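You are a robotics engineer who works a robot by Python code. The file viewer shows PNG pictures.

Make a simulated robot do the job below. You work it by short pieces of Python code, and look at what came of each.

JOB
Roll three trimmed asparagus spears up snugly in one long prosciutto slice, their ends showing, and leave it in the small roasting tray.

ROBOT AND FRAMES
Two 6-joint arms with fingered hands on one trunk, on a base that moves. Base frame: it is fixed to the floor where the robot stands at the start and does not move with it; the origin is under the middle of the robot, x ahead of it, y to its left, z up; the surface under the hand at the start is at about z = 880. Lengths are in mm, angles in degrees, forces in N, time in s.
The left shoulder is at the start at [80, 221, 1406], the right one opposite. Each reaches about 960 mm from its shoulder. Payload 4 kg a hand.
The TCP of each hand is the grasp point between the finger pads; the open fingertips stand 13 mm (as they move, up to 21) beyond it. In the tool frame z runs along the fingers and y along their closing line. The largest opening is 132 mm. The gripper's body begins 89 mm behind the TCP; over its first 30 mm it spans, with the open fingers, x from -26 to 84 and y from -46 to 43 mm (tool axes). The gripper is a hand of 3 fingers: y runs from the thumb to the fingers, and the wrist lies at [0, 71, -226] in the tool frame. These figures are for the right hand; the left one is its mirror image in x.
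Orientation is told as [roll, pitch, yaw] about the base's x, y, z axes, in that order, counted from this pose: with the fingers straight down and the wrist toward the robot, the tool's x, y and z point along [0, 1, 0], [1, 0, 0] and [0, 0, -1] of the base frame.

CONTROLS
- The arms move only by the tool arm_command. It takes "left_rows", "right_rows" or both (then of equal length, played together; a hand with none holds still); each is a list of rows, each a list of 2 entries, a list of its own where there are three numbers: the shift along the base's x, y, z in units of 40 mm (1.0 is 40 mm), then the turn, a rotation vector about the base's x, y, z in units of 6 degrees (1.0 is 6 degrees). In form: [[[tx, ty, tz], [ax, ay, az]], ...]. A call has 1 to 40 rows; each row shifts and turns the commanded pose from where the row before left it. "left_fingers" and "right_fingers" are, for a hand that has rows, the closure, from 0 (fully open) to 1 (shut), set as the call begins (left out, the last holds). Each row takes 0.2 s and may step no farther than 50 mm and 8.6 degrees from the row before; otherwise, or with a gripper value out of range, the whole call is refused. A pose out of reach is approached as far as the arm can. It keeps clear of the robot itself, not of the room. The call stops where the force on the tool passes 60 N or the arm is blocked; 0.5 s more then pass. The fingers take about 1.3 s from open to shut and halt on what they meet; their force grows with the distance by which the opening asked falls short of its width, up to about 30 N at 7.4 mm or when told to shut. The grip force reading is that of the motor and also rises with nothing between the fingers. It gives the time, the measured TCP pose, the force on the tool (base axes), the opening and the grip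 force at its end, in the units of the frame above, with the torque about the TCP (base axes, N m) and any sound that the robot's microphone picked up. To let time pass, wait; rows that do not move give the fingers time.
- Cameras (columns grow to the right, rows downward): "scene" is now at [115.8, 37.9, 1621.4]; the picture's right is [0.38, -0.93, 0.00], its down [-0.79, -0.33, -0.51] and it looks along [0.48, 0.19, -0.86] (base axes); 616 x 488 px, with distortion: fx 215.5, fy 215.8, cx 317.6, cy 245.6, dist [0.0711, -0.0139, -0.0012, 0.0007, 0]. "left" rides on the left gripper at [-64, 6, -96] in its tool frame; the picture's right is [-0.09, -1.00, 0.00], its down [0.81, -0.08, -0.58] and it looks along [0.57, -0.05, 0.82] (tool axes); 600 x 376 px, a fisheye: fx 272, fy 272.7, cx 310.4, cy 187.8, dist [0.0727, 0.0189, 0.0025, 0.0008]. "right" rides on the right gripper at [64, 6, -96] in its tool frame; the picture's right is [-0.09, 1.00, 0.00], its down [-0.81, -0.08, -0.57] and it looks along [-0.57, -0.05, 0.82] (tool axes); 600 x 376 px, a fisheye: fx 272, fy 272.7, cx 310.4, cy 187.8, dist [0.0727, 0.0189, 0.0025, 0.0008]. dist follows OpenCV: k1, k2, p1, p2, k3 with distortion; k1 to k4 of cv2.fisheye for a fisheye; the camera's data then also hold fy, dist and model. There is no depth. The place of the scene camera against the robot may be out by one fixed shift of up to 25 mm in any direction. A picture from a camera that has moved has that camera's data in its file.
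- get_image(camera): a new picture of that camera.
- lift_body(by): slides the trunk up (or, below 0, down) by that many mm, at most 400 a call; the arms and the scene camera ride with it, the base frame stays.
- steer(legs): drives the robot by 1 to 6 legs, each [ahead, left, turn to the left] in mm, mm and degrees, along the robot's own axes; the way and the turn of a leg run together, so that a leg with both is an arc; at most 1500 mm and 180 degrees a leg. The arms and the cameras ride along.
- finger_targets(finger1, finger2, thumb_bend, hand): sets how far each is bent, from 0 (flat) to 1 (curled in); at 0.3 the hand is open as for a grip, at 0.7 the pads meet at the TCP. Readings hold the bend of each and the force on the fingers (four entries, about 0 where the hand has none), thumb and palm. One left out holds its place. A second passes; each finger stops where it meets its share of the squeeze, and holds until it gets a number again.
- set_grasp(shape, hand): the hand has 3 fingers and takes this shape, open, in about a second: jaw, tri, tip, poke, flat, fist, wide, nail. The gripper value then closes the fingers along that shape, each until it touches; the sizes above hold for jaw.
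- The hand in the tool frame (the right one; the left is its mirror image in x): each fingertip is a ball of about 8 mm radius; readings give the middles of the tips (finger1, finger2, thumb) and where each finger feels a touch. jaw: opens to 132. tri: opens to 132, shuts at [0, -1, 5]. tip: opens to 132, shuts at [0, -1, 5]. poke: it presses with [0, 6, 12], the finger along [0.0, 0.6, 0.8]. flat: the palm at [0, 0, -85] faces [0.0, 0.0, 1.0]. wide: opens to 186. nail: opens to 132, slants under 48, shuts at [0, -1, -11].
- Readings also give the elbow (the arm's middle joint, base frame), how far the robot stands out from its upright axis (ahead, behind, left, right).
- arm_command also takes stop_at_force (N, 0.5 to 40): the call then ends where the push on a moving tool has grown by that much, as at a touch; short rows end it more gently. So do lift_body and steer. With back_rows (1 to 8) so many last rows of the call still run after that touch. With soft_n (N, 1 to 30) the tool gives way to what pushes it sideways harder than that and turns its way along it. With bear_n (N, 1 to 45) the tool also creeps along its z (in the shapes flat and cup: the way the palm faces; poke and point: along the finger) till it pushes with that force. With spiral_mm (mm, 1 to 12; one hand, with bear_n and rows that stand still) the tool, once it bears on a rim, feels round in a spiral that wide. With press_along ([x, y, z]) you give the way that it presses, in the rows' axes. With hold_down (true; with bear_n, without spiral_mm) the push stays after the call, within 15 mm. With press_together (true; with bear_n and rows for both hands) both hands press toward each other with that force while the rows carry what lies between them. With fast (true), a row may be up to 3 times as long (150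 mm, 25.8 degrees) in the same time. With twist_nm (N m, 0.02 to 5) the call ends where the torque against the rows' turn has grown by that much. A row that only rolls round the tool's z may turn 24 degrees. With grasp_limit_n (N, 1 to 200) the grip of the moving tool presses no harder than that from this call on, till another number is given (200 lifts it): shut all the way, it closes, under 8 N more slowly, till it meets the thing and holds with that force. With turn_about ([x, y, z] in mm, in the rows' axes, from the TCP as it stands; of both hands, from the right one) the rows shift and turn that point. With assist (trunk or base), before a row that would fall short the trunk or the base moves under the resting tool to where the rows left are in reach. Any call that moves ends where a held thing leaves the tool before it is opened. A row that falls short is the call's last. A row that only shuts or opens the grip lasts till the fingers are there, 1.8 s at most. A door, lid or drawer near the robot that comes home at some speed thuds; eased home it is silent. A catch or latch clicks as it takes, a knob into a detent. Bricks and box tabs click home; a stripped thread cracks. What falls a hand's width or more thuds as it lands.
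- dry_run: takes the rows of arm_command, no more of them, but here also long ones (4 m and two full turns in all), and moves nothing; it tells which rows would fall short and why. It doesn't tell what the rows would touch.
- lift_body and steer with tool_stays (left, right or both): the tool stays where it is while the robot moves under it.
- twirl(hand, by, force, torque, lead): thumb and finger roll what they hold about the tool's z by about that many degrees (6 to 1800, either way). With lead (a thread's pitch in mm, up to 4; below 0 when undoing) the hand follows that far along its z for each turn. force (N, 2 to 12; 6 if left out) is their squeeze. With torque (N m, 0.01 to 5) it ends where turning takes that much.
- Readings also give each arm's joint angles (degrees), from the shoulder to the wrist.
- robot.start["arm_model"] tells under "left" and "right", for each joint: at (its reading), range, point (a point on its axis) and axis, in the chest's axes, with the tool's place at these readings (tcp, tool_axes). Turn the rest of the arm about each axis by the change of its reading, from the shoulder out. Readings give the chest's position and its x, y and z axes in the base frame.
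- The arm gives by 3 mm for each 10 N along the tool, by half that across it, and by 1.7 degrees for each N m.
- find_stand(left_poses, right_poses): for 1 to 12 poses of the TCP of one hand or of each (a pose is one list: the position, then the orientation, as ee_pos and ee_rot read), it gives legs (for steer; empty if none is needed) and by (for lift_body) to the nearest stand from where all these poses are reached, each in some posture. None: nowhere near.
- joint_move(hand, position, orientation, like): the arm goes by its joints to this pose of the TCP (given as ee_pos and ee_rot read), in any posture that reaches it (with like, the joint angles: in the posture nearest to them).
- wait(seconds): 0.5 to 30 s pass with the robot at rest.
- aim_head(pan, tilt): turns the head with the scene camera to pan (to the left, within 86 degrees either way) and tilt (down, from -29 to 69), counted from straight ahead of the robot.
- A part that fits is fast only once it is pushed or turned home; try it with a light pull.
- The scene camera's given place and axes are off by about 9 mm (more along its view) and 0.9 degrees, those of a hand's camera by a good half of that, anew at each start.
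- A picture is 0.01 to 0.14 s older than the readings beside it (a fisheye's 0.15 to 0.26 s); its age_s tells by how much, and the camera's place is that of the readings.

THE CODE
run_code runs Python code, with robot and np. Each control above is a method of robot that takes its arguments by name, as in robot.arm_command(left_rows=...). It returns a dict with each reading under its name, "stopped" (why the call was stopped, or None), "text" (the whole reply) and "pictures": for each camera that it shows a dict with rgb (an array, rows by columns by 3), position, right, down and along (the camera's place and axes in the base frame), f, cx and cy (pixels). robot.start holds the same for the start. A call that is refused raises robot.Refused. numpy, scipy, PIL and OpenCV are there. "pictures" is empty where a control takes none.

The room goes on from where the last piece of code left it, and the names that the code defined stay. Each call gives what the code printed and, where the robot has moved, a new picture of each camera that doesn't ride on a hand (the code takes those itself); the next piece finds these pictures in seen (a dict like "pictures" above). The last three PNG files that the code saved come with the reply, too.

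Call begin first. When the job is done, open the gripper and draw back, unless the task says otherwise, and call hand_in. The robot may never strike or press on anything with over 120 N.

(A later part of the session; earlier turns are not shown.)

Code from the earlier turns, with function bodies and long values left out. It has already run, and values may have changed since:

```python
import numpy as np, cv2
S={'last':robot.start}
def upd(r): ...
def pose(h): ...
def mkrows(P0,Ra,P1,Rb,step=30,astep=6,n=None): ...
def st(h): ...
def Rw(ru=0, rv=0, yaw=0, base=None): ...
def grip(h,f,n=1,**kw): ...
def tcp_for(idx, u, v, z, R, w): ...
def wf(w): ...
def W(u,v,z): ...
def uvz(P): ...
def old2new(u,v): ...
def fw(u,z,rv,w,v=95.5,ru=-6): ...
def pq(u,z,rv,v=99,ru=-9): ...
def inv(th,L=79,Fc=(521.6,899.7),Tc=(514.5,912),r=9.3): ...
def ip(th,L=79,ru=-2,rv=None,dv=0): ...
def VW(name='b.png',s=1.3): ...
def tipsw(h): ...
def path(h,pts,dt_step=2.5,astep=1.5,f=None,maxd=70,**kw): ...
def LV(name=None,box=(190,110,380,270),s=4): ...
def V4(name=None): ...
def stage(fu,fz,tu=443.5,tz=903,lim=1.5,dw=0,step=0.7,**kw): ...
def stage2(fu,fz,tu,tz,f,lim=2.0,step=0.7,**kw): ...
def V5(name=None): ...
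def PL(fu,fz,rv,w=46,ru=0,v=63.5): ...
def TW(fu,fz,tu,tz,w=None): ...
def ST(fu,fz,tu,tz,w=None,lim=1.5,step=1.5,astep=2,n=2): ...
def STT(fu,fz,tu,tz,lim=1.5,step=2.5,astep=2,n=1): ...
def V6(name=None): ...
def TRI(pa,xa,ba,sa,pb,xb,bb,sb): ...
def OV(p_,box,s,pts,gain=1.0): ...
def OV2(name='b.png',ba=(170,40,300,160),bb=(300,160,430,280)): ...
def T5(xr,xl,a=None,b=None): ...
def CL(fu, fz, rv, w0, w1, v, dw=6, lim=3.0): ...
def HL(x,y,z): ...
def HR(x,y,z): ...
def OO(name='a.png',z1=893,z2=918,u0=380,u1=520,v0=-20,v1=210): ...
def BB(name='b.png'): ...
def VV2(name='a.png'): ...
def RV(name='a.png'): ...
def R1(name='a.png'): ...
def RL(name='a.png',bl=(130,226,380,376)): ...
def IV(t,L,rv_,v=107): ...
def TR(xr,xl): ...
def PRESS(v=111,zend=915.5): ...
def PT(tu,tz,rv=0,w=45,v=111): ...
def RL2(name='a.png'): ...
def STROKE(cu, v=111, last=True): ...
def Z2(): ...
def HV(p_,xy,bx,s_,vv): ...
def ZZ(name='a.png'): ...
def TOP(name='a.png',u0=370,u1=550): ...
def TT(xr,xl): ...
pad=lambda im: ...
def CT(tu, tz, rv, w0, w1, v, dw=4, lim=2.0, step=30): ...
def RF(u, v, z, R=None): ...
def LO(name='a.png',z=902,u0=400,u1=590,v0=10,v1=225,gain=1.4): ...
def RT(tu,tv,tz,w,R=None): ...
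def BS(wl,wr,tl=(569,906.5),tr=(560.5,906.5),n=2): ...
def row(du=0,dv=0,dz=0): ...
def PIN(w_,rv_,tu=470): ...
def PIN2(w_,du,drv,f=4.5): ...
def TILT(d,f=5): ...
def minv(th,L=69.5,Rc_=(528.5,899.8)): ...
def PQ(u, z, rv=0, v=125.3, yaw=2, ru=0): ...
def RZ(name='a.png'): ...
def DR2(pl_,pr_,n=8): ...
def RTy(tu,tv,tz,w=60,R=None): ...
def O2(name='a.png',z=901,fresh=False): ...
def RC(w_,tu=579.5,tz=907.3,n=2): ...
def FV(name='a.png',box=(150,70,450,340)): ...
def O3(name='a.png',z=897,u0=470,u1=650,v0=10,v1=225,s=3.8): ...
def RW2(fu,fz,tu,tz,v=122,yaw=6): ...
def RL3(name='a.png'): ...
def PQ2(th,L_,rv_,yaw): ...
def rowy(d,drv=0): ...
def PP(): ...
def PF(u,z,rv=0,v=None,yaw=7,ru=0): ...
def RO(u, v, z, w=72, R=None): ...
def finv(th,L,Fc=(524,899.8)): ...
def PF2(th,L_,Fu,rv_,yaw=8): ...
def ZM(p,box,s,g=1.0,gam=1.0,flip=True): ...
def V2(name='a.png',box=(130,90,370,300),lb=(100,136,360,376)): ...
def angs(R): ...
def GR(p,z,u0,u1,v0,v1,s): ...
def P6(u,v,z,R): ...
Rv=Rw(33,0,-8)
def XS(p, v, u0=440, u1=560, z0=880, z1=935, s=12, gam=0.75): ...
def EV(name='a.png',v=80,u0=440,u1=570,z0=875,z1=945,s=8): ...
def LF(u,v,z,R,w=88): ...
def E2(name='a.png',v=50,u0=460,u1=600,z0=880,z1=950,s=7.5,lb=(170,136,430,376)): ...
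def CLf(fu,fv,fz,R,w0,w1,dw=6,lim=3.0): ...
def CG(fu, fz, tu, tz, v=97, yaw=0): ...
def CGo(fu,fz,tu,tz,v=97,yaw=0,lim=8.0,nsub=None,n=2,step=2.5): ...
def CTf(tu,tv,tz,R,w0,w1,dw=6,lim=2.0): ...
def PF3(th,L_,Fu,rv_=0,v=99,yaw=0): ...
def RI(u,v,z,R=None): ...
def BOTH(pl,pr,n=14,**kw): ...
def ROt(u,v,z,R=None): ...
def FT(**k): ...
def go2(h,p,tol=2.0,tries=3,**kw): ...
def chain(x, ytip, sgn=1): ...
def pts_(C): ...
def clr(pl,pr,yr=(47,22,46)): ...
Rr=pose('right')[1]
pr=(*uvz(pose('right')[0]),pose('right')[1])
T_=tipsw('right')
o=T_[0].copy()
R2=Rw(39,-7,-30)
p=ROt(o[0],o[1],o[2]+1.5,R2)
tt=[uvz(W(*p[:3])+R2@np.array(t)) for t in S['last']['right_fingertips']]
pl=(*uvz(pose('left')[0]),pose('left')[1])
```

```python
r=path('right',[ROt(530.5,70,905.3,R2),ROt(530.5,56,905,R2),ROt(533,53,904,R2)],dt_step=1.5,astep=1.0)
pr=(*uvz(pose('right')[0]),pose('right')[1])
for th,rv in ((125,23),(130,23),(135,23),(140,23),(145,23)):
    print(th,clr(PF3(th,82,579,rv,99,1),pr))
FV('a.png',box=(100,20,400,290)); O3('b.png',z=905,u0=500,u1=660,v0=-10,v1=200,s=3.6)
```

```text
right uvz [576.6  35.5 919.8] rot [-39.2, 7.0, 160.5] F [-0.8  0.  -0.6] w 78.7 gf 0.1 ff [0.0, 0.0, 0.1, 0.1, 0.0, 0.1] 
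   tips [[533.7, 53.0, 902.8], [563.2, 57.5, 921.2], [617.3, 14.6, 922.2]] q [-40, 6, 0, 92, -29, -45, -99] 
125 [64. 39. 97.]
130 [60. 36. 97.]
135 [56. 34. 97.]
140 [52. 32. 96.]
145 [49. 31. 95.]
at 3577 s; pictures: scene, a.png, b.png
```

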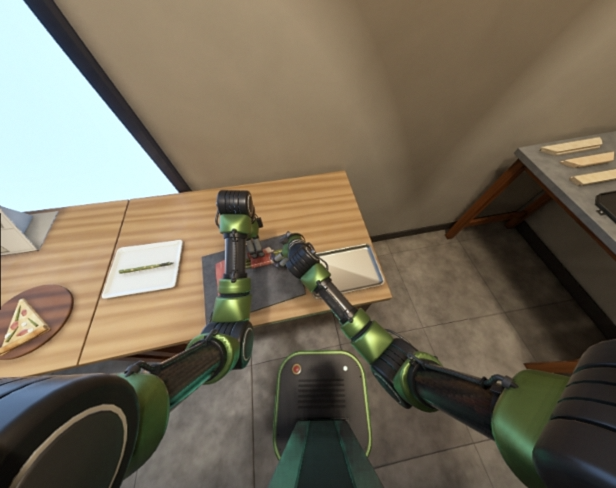

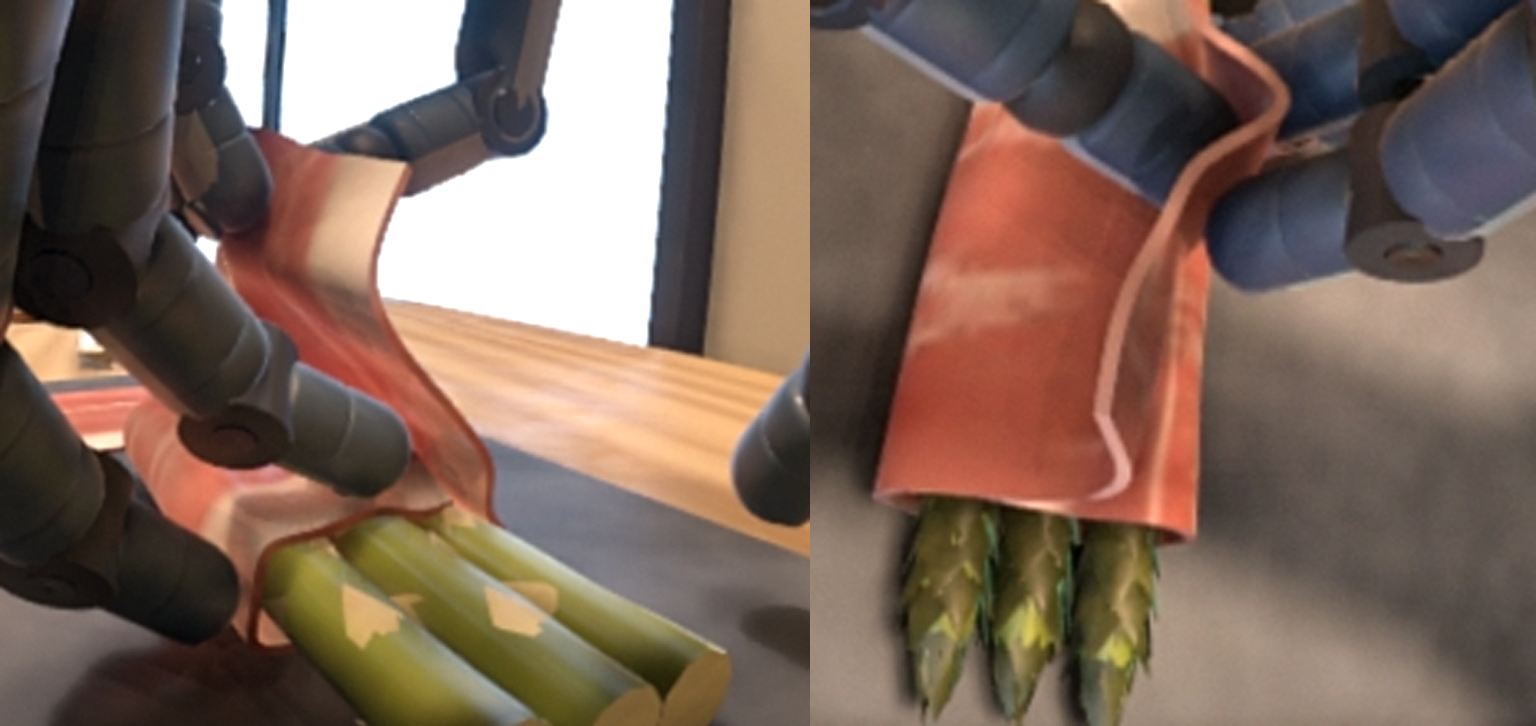

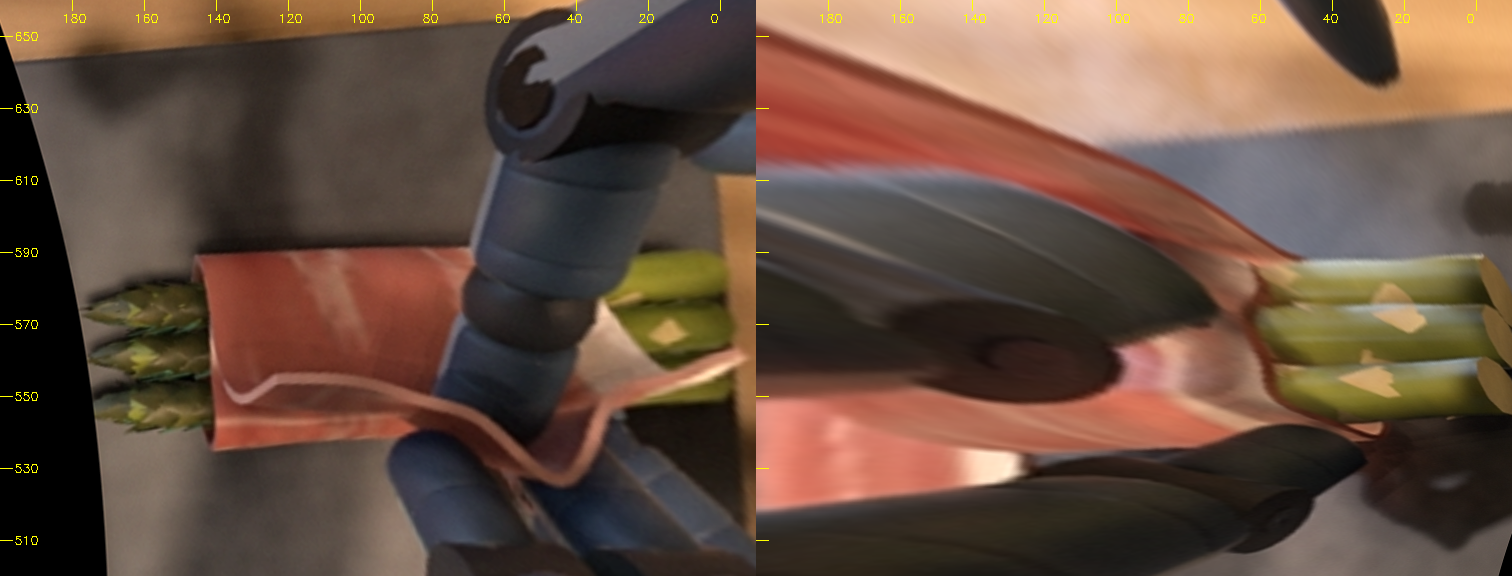

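```python
r=path('right',[ROt(531,52,904.5,R2)],dt_step=1.0,astep=1.0)
r=path('left',[PF3(128,82,579,23,98.5,1.5),PF3(135,82,579,23,98,2)],dt_step=1.5,astep=1.5); print(PP())
FV('a.png',box=(100,20,400,290)); O3('b.png',z=905,u0=500,u1=660,v0=-10,v1=200,s=3.6)
```

```text
right uvz [574.7  33.2 921.3] rot [-38.8, 7.2, 160.6] F [-0.9 -0.2  0.2] w 78.8 gf 0.0 ff [0.1, 0.0, 0.0, 0.0, 0.0, 0.1] 
   tips [[531.7, 50.6, 904.2], [561.2, 55.2, 922.5], [615.4, 12.4, 923.9]] q [-40, 5, 0, 93, -29, -45, -100] 
left uvz [544.7  98.1 953.2] rot [-0.3, -22.9, -167.3] F [-0.3  1.6 -1. ] w 5.1 gf 8.3 ff [0.0, 0.1, 0.0, 0.0, 0.1, 0.0] 
   tips [[536.2, 109.1, 952.6], [537.4, 85.7, 953.7], [549.9, 98.3, 950.3]] q [0, 10, 0, 105, -5, -98, -166] 
[540.7  98.  950.2]
at 3582 s; pictures: scene, a.png, b.png
```

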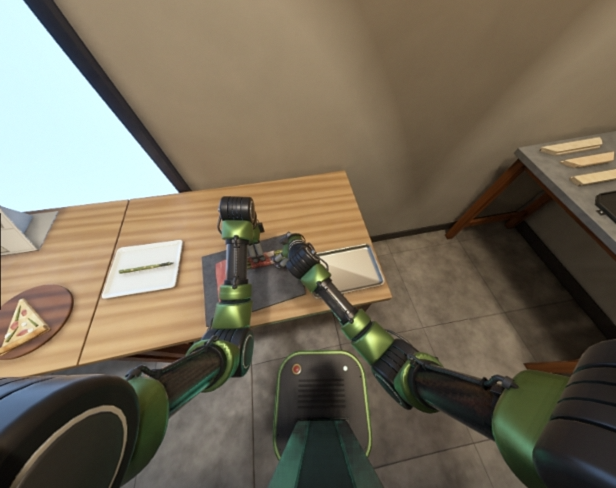

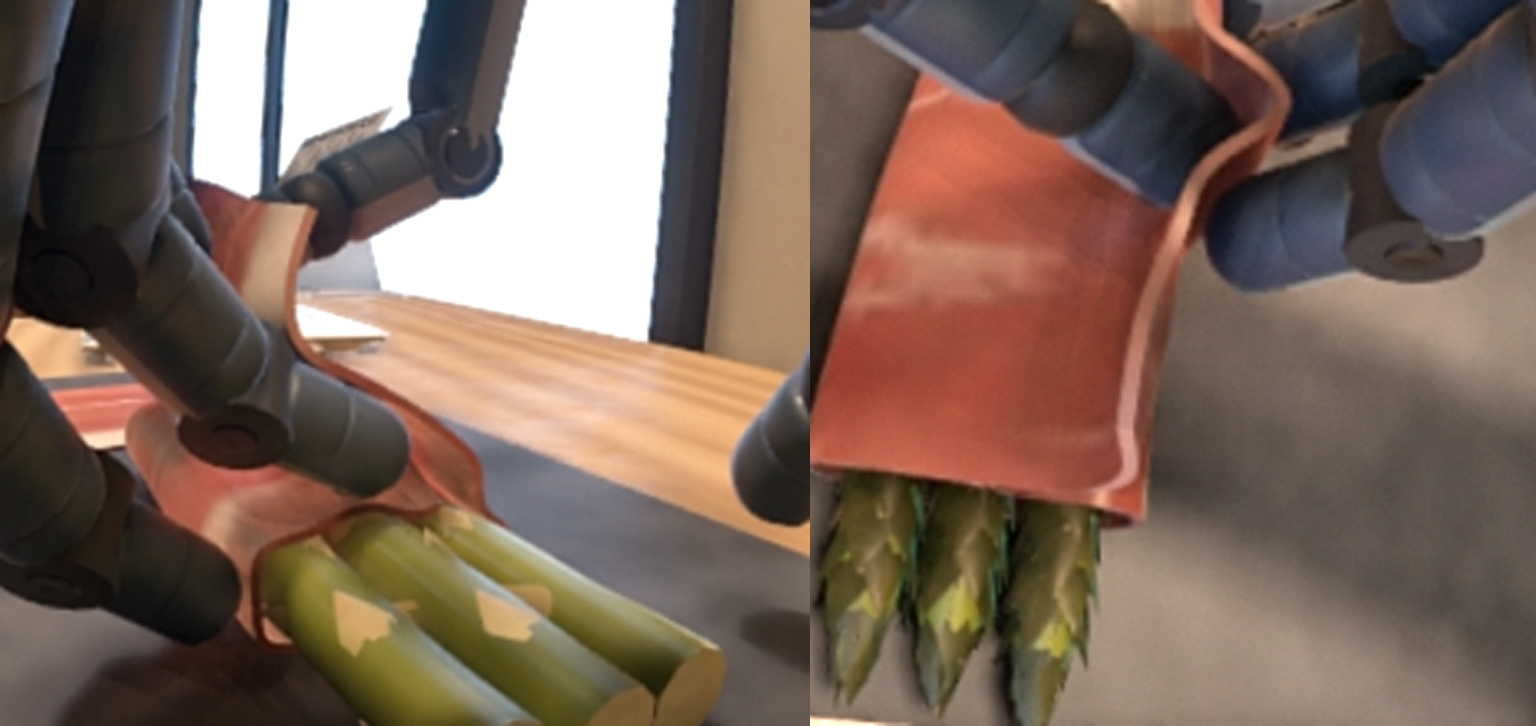

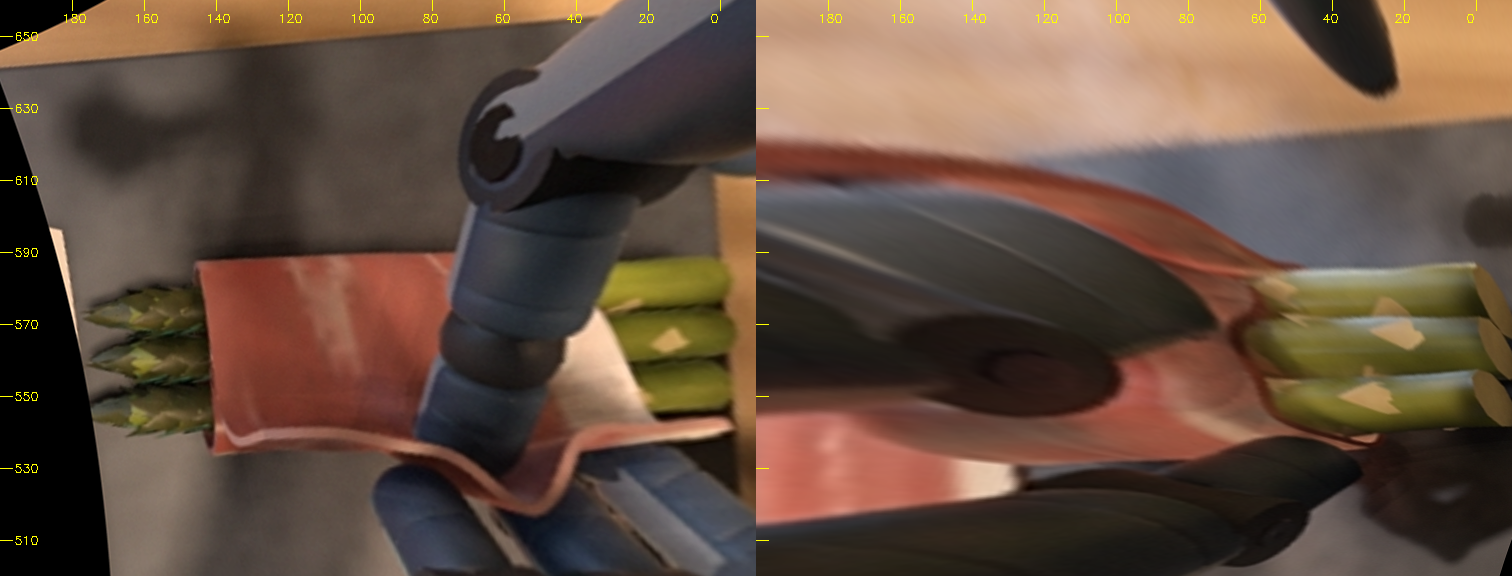

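```python
r=path('right',[ROt(529.5,40,904,R2),ROt(531,24,904,R2)],dt_step=1.5,astep=1.0)
FV('a.png',box=(100,20,400,290)); O3('b.png',z=905,u0=500,u1=660,v0=-10,v1=200,s=3.6)
```

```text
right uvz [574.3   7.4 922.4] rot [-39.2, 7.1, 160.5] F [ 0.8  1.1 -0.3] w 78.7 gf 0.0 ff [0.0, 0.0, 0.0, 0.0, 0.0, 0.0] 
   tips [[531.3, 25.0, 905.3], [560.8, 29.5, 923.8], [614.9, -13.4, 924.9]] q [-37, 3, 0, 96, -25, -44, -104]
at 3588 s; pictures: scene, a.png, b.png
```

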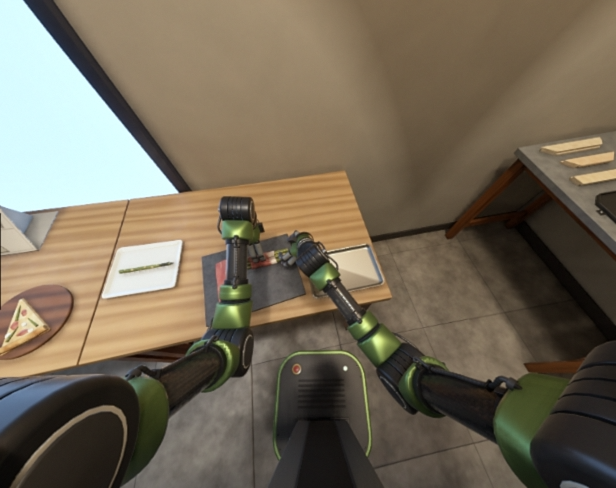

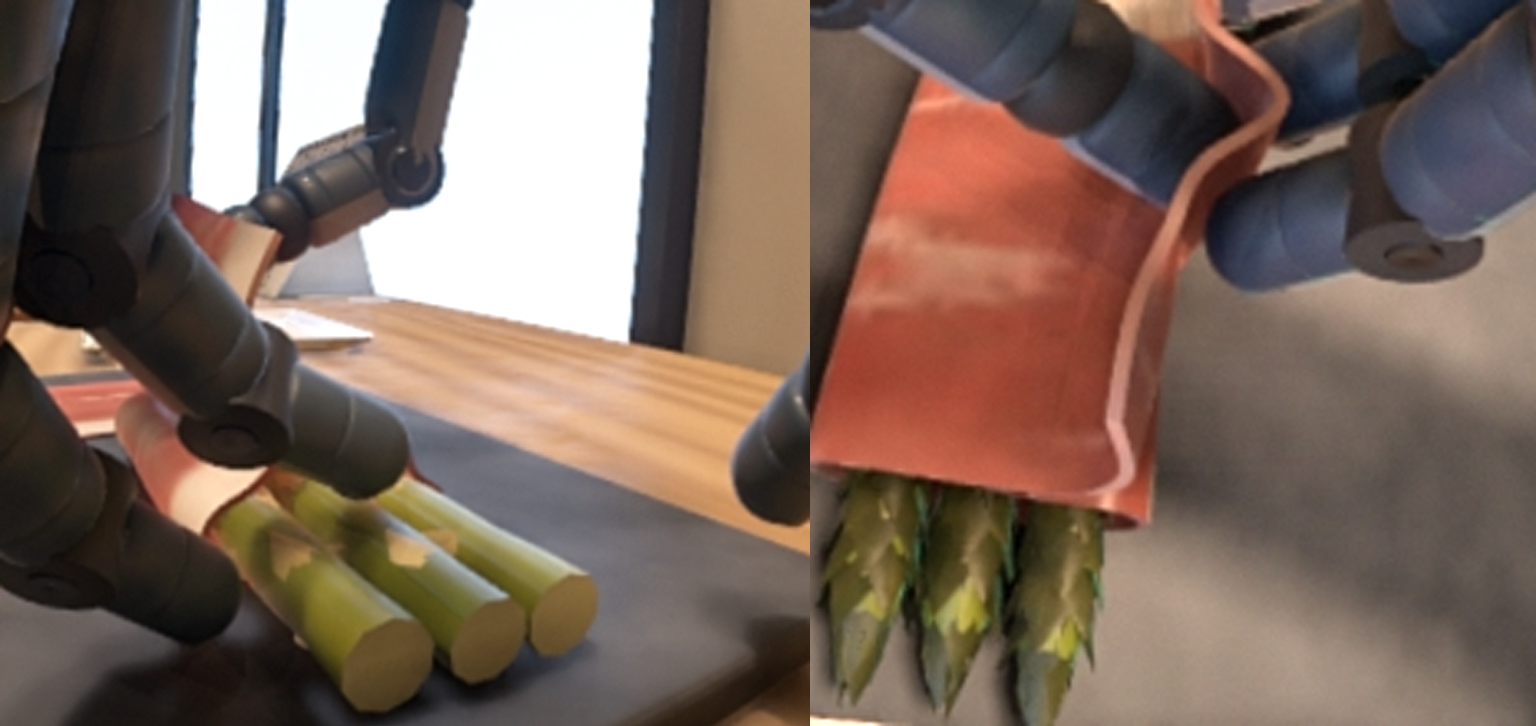

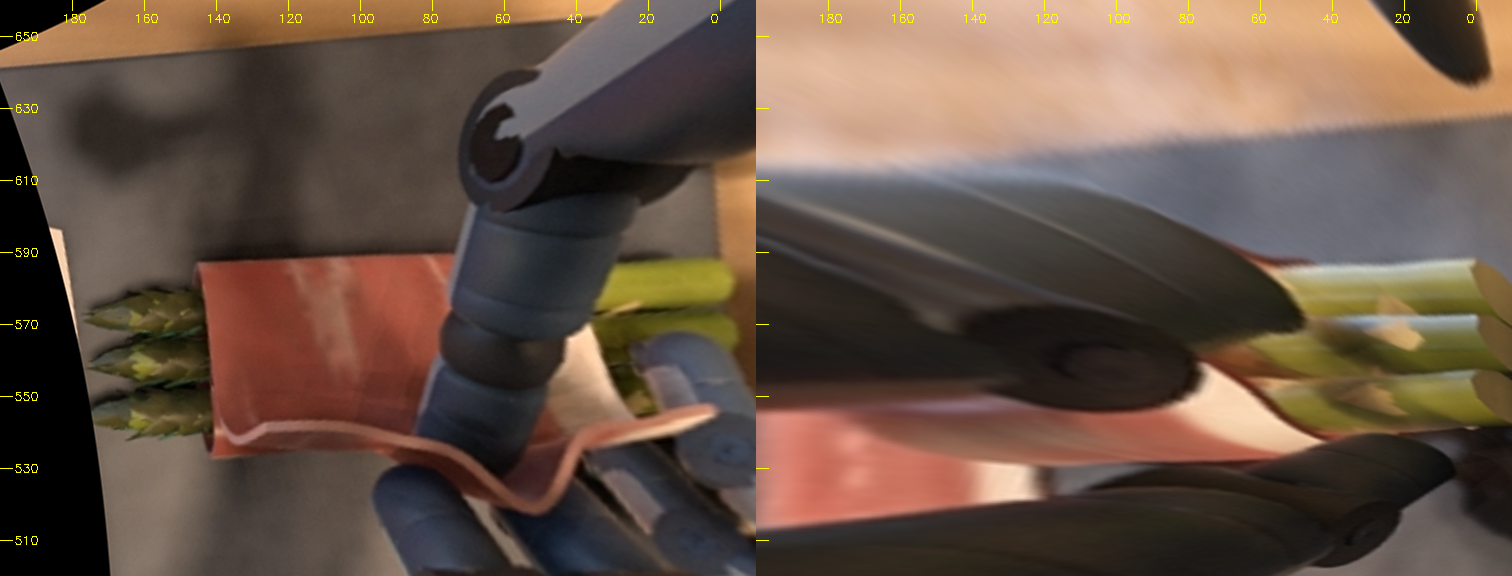

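```python
r=path('right',[ROt(527,10,910,R2),ROt(525,-15,925,R2)],dt_step=3,astep=1.0)
grip('right',0.0,n=4)
r=path('right',[(565,-30,940,Rv)],dt_step=4,astep=2.5)
E2('a.png',v=44,u0=500,u1=620,z0=880,z1=970,s=7.5)
```

```text
right uvz [568.2 -33.4 941.8] rot [-38.9, 6.6, 160.5] F [ 0.2 -0.5 -0.4] w 78.7 gf 0.0 ff [0.0, 0.0, 0.0, 0.0, 0.0, 0.0] 
   tips [[525.1, -15.8, 925.1], [554.8, -11.3, 943.3], [608.9, -54.2, 943.9]] q [-32, 1, 0, 102, -18, -46, -113] 
right uvz [564.8 -28.  939.4] rot [-33.3, 0.1, -177.6] F [ 0.6 -0.2 -0.4] w 131.1 gf 0.0 ff [0.0, 0.0, 0.0, 0.1, 0.1, 0.0] 
   tips [[491.5, -25.2, 928.6], [493.9, -4.6, 941.5], [641.1, -36.7, 936.2]] q [-25, 8, 0, 96, 11, -56, -149]
at 3596 s; pictures: scene, a.png
```

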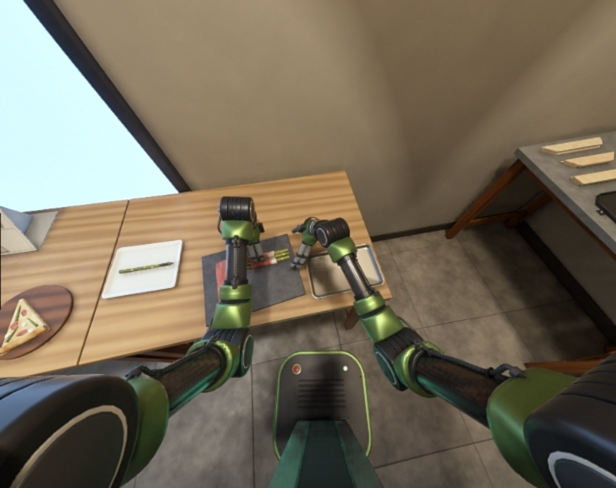

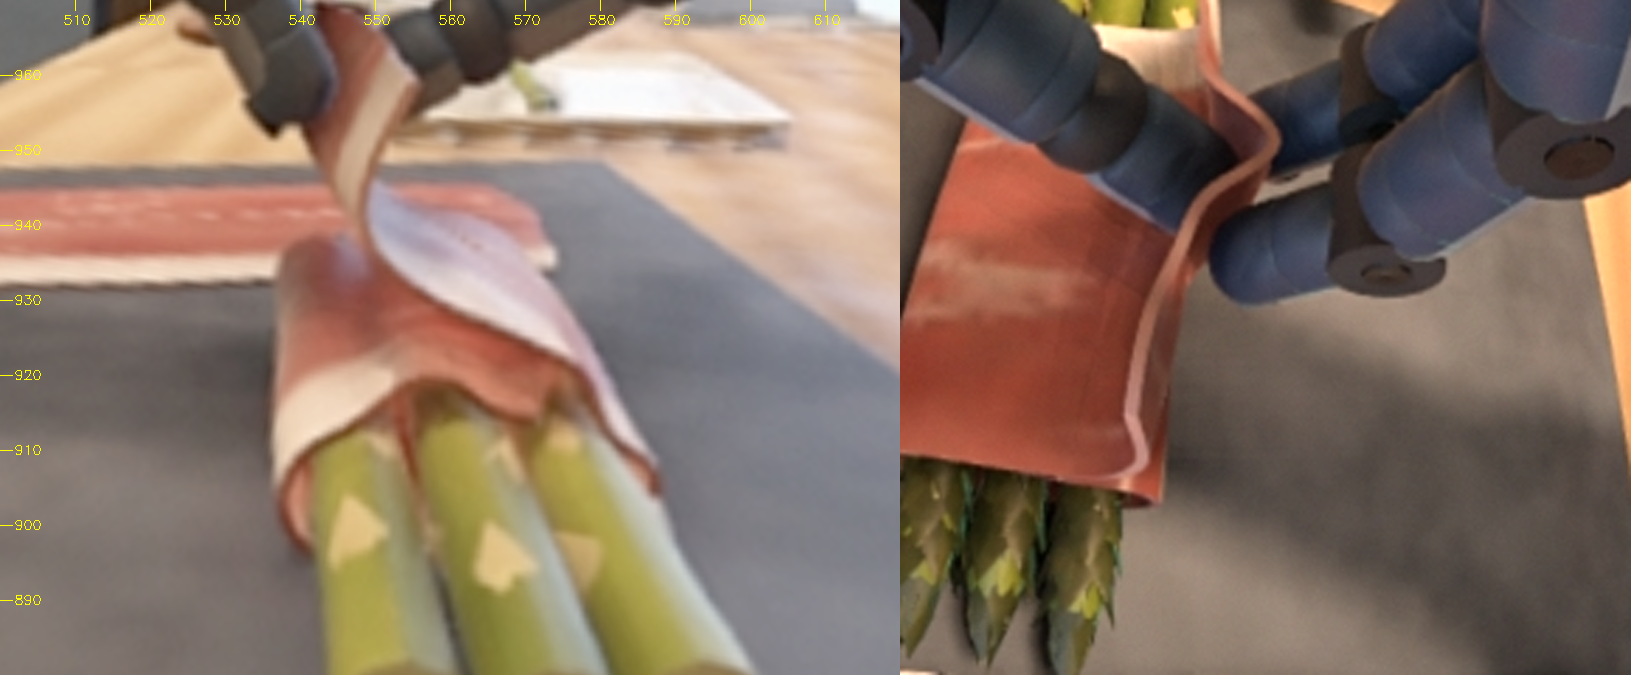

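```python
r=path('left',[PF3(143,82,578,23,98,2),PF3(152,82,578,23,98,2)],dt_step=1.5,astep=1.5); print(PP())
E2('a.png',v=44,u0=500,u1=620,z0=880,z1=970,s=7.5); O3('b.png',z=905,u0=490,u1=650,v0=-10,v1=200,s=3.6)
```

```text
left uvz [534.9  97.5 938.6] rot [0.1, -23.1, -167.6] F [ 0.4  0.6 -0.7] w 5.1 gf 8.0 ff [0.0, 0.0, 0.0, 0.0, 0.0, 0.0] 
   tips [[526.5, 108.5, 938.0], [527.5, 85.1, 939.2], [540.1, 97.7, 935.6]] q [0, 8, 0, 105, -4, -96, -166] 
[530.9  97.4 935.6]
at 3600 s; pictures: scene, a.png, b.png
```

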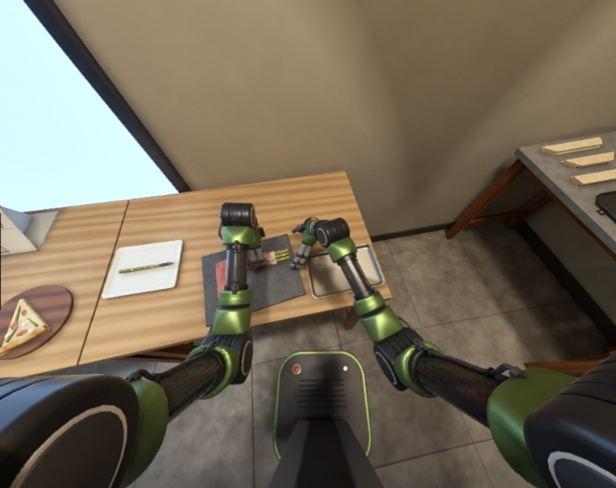

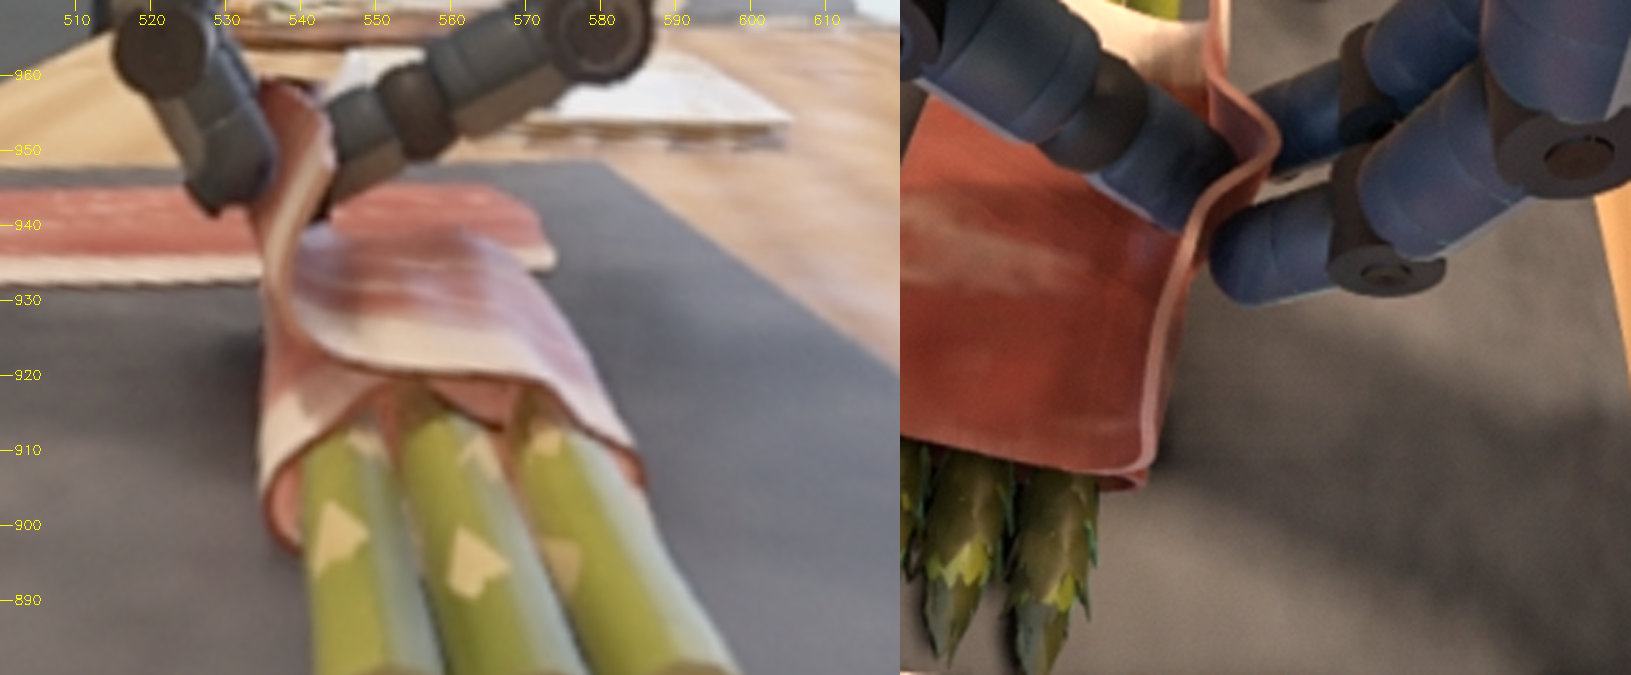

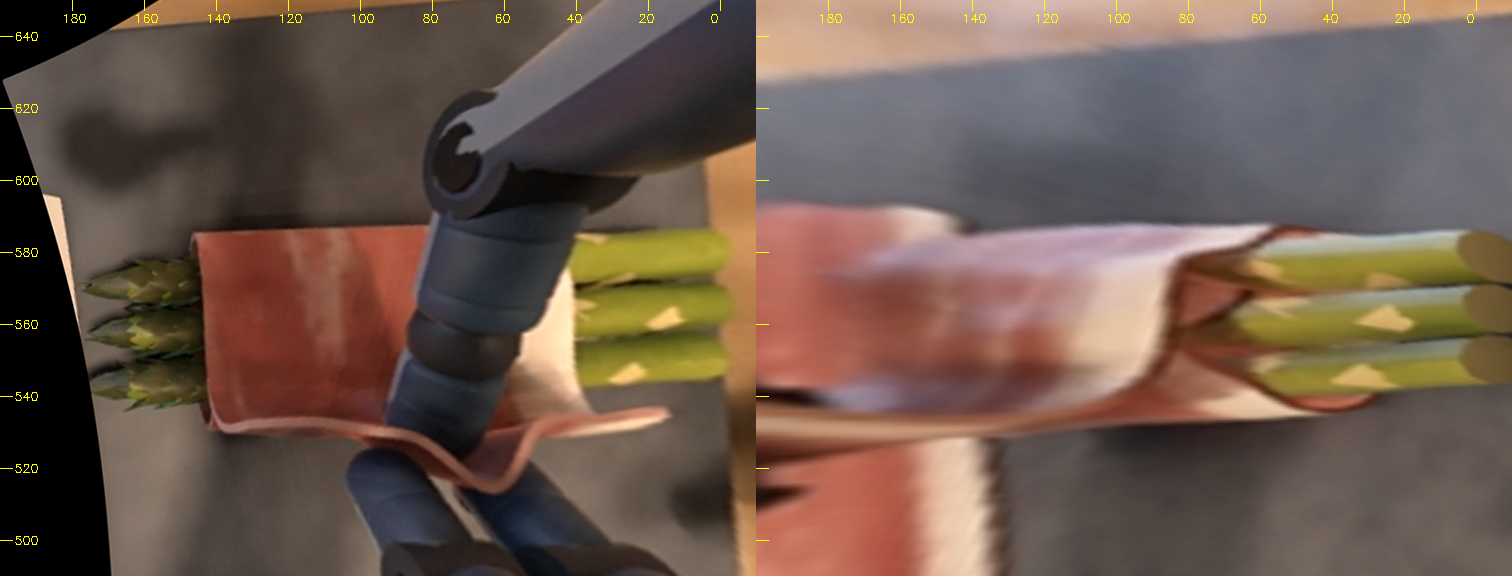

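```python
r=path('left',[PF3(162,82,577,23,98,2),PF3(172,82,577,23,98,2)],dt_step=1.5,astep=1.5); print(PP())
E2('a.png',v=44,u0=500,u1=620,z0=880,z1=970,s=7.5); O3('b.png',z=905,u0=490,u1=650,v0=-10,v1=200,s=3.6)
```

```text
left uvz [528.1  98.7 920.9] rot [0.1, -23.1, -167.6] F [-0.1 -0.5  2. ] w 5.0 gf 8.0 ff [0.0, 0.1, 0.0, 0.0, 0.0, 0.0] 
   tips [[519.7, 109.7, 920.3], [520.7, 86.2, 921.5], [533.3, 98.8, 917.9]] q [-1, 6, 0, 104, -4, -94, -166] 
[524.1  98.5 917.9]
at 3604 s; pictures: scene, a.png, b.png
```

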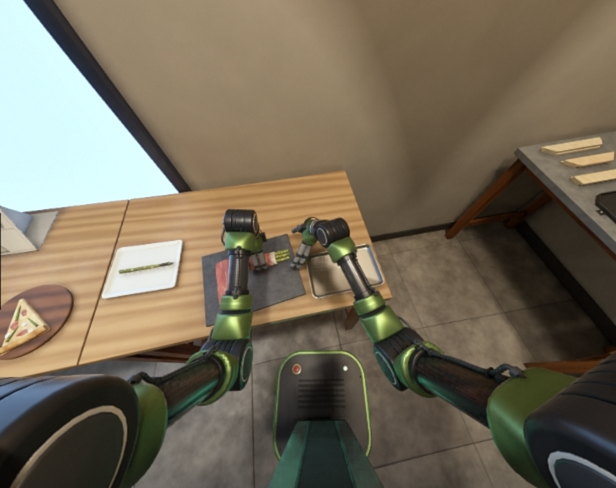

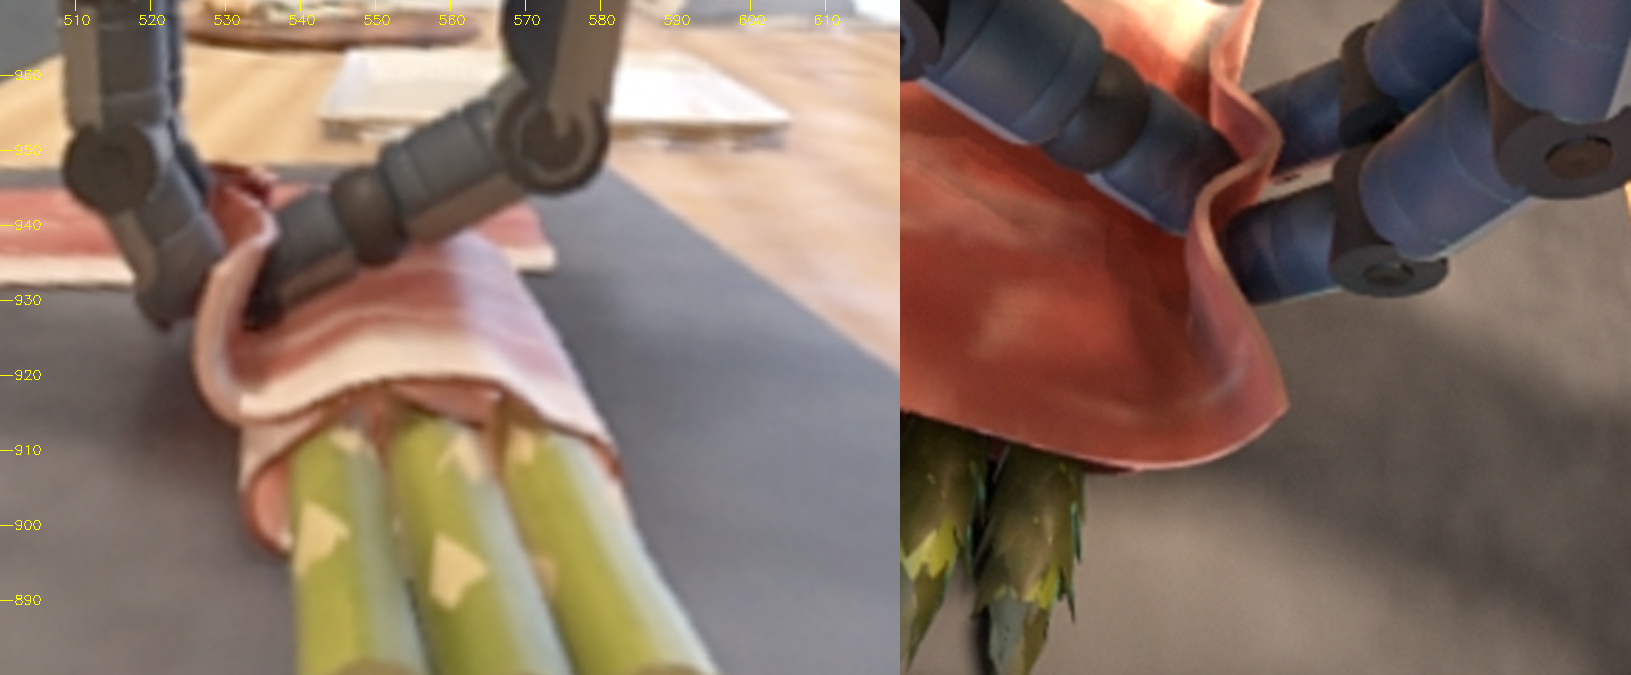

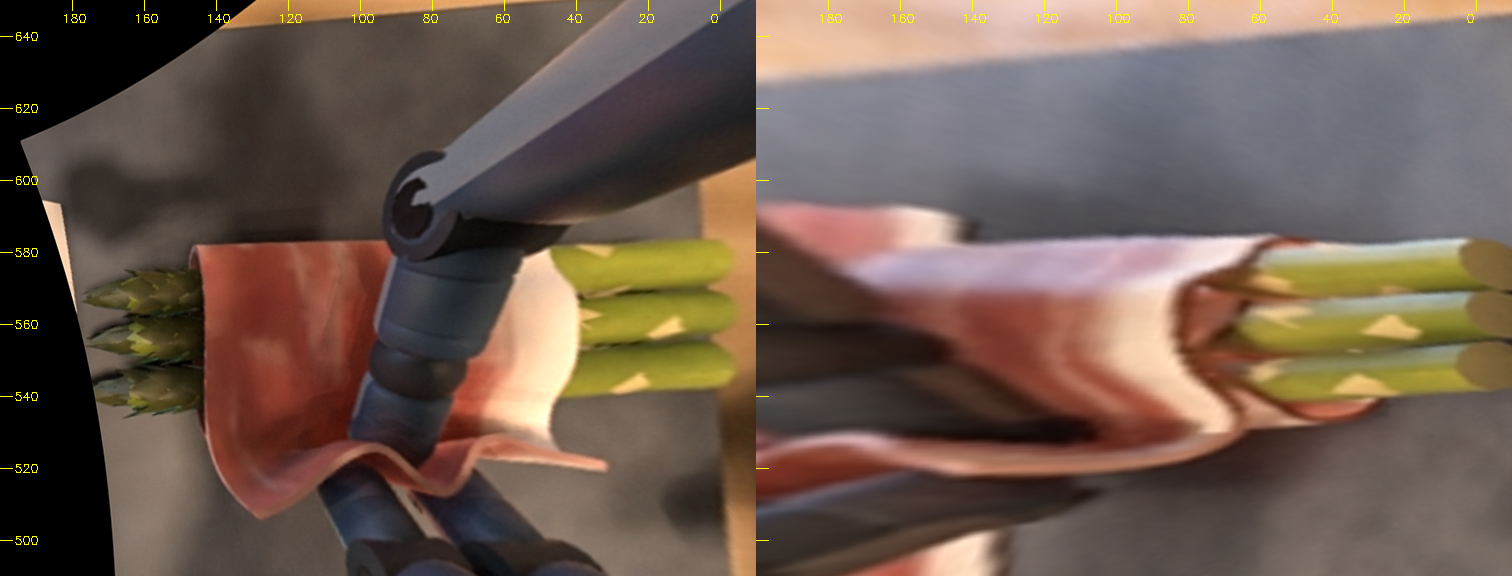

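```python
r=path('left',[PF(524,923.5,23,98,2)],dt_step=1.0,astep=1.5); print(PP())
T_=tipsw('left'); th_=T_[2].copy()
R_=pose('left')[1]
for w_ in (12,20,30):
    p=tcp_for('t',th_[0],th_[1],th_[2]+0.5,R_,w_)
    P0,Ra=pose('left'); rows=mkrows(P0,Ra,W(*p),R_,n=2)
    r=upd(robot.arm_command(left_rows=rows,left_fingers=float(wf(w_)))); st('left'); print(r['stopped'])
E2('a.png',v=44,u0=490,u1=610,z0=880,z1=970,s=7.5)
```

```text
left uvz [527.1  98.3 926.8] rot [-0.4, -23.0, -167.3] F [-0.5 -0.4  0.3] w 5.0 gf 7.9 ff [0.1, 0.1, 0.0, 0.0, 0.0, 0.1] 
   tips [[518.7, 109.3, 926.3], [519.1, 86.3, 926.3], [532.3, 98.5, 923.9]] q [-1, 6, 0, 105, -5, -94, -166] 
[523.2  98.2 923.8]
left uvz [549.5  98.1 926.8] rot [-0.3, -23.0, -167.4] F [ 0.9 -1.1  8.4] w 13.0 gf 0.1 ff [0.0, 0.0, 0.0, 0.1, 0.0, 0.1] 
   tips [[534.3, 109.6, 927.6], [534.8, 85.6, 926.8], [560.1, 98.4, 920.7]] q [0, 9, 0, 101, -5, -94, -166] 
None
left uvz [550.8  99.9 926.9] rot [-0.2, -22.4, -167.5] F [-3.3 -1.1 20.6] w 20.1 gf 0.0 ff [0.0, 0.0, 0.1, 0.1, 0.0, 0.0] 
   tips [[532.1, 111.6, 928.2], [531.8, 87.2, 929.3], [564.0, 100.7, 919.4]] q [0, 9, 0, 101, -4, -93, -166] 
None
left uvz [559.8  99.1 927.7] rot [-0.5, -21.6, -167.2] F [-0.8  1.2 42. ] w 30.9 gf 0.1 ff [0.1, 0.1, 0.0, 0.0, 0.0, 0.0] 
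   tips [[535.6, 110.3, 931.0], [536.9, 86.2, 931.6], [578.8, 100.1, 917.7]] q [0, 10, 0, 100, -5, -92, -166] 
None
at 3609 s; pictures: scene, a.png
```

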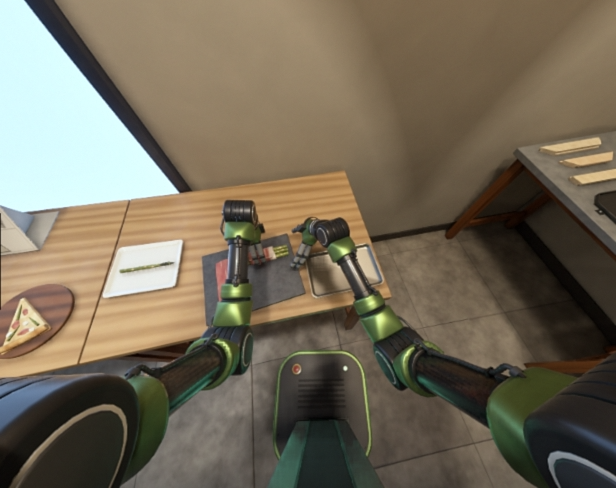

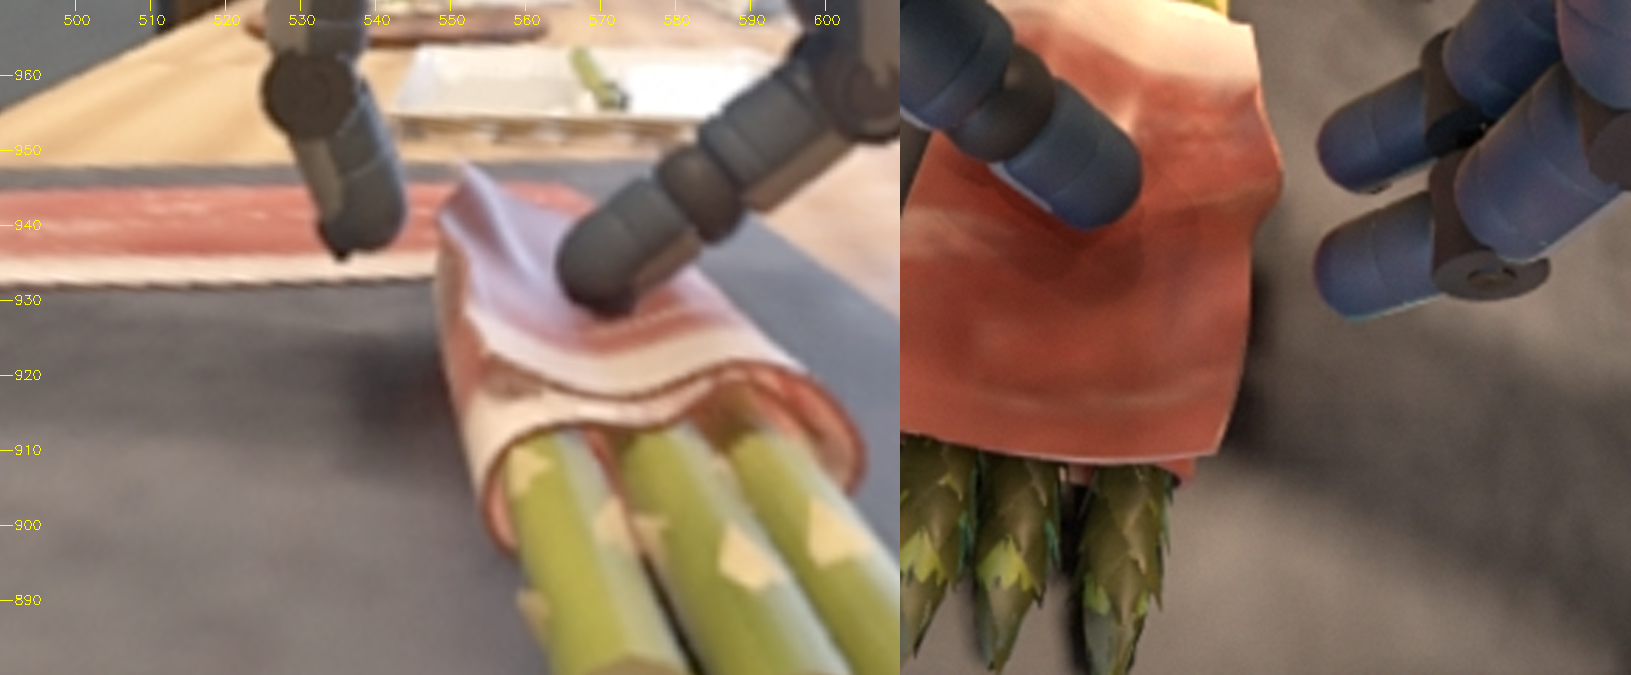

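```python
r=upd(robot.arm_command(left_rows=[[[0,0,3/40],[0,0,0]]]*4)); st('left'); print(r['stopped'], r['text'][-400:])
E2('a.png',v=44,u0=510,u1=630,z0=880,z1=970,s=7.5); O3('b.png',z=905,u0=500,u1=660,v0=-10,v1=200,s=3.6)
```

```text
left uvz [555.8 100.3 935.3] rot [-0.6, -22.2, -167.1] F [-3.2 -0.5 25.5] w 31.2 gf 0.0 ff [0.0, 0.1, 0.1, 0.0, 0.0, 0.1] 
   tips [[531.6, 111.4, 938.9], [532.9, 87.3, 939.4], [578.8, 101.4, 920.1]] q [0, 10, 0, 101, -5, -94, -166] 
None .5, -55.5, -149.0]
right_elbow: [155.3, -121.6, 1078.6]
left joints allow a turn about the tool's z of: [0.0, -60.0]
trunk travel left (down, up): [-697.0, 143.0]
robot x, y, heading: [-2.2, 66.1, -2.1]
stands out: [620.0, 290.0, 314.0, 317.0]
chest position: [-2.3, 65.8, 1444.3]
chest axes: [[0.9993, -0.0368, 0.0003], [0.0368, 0.9993, 0.0005], [-0.0003, -0.0005, 1.0]]
head pan, tilt: [-0.1, 60.0]
at 3612 s; pictures: scene, a.png, b.png
```

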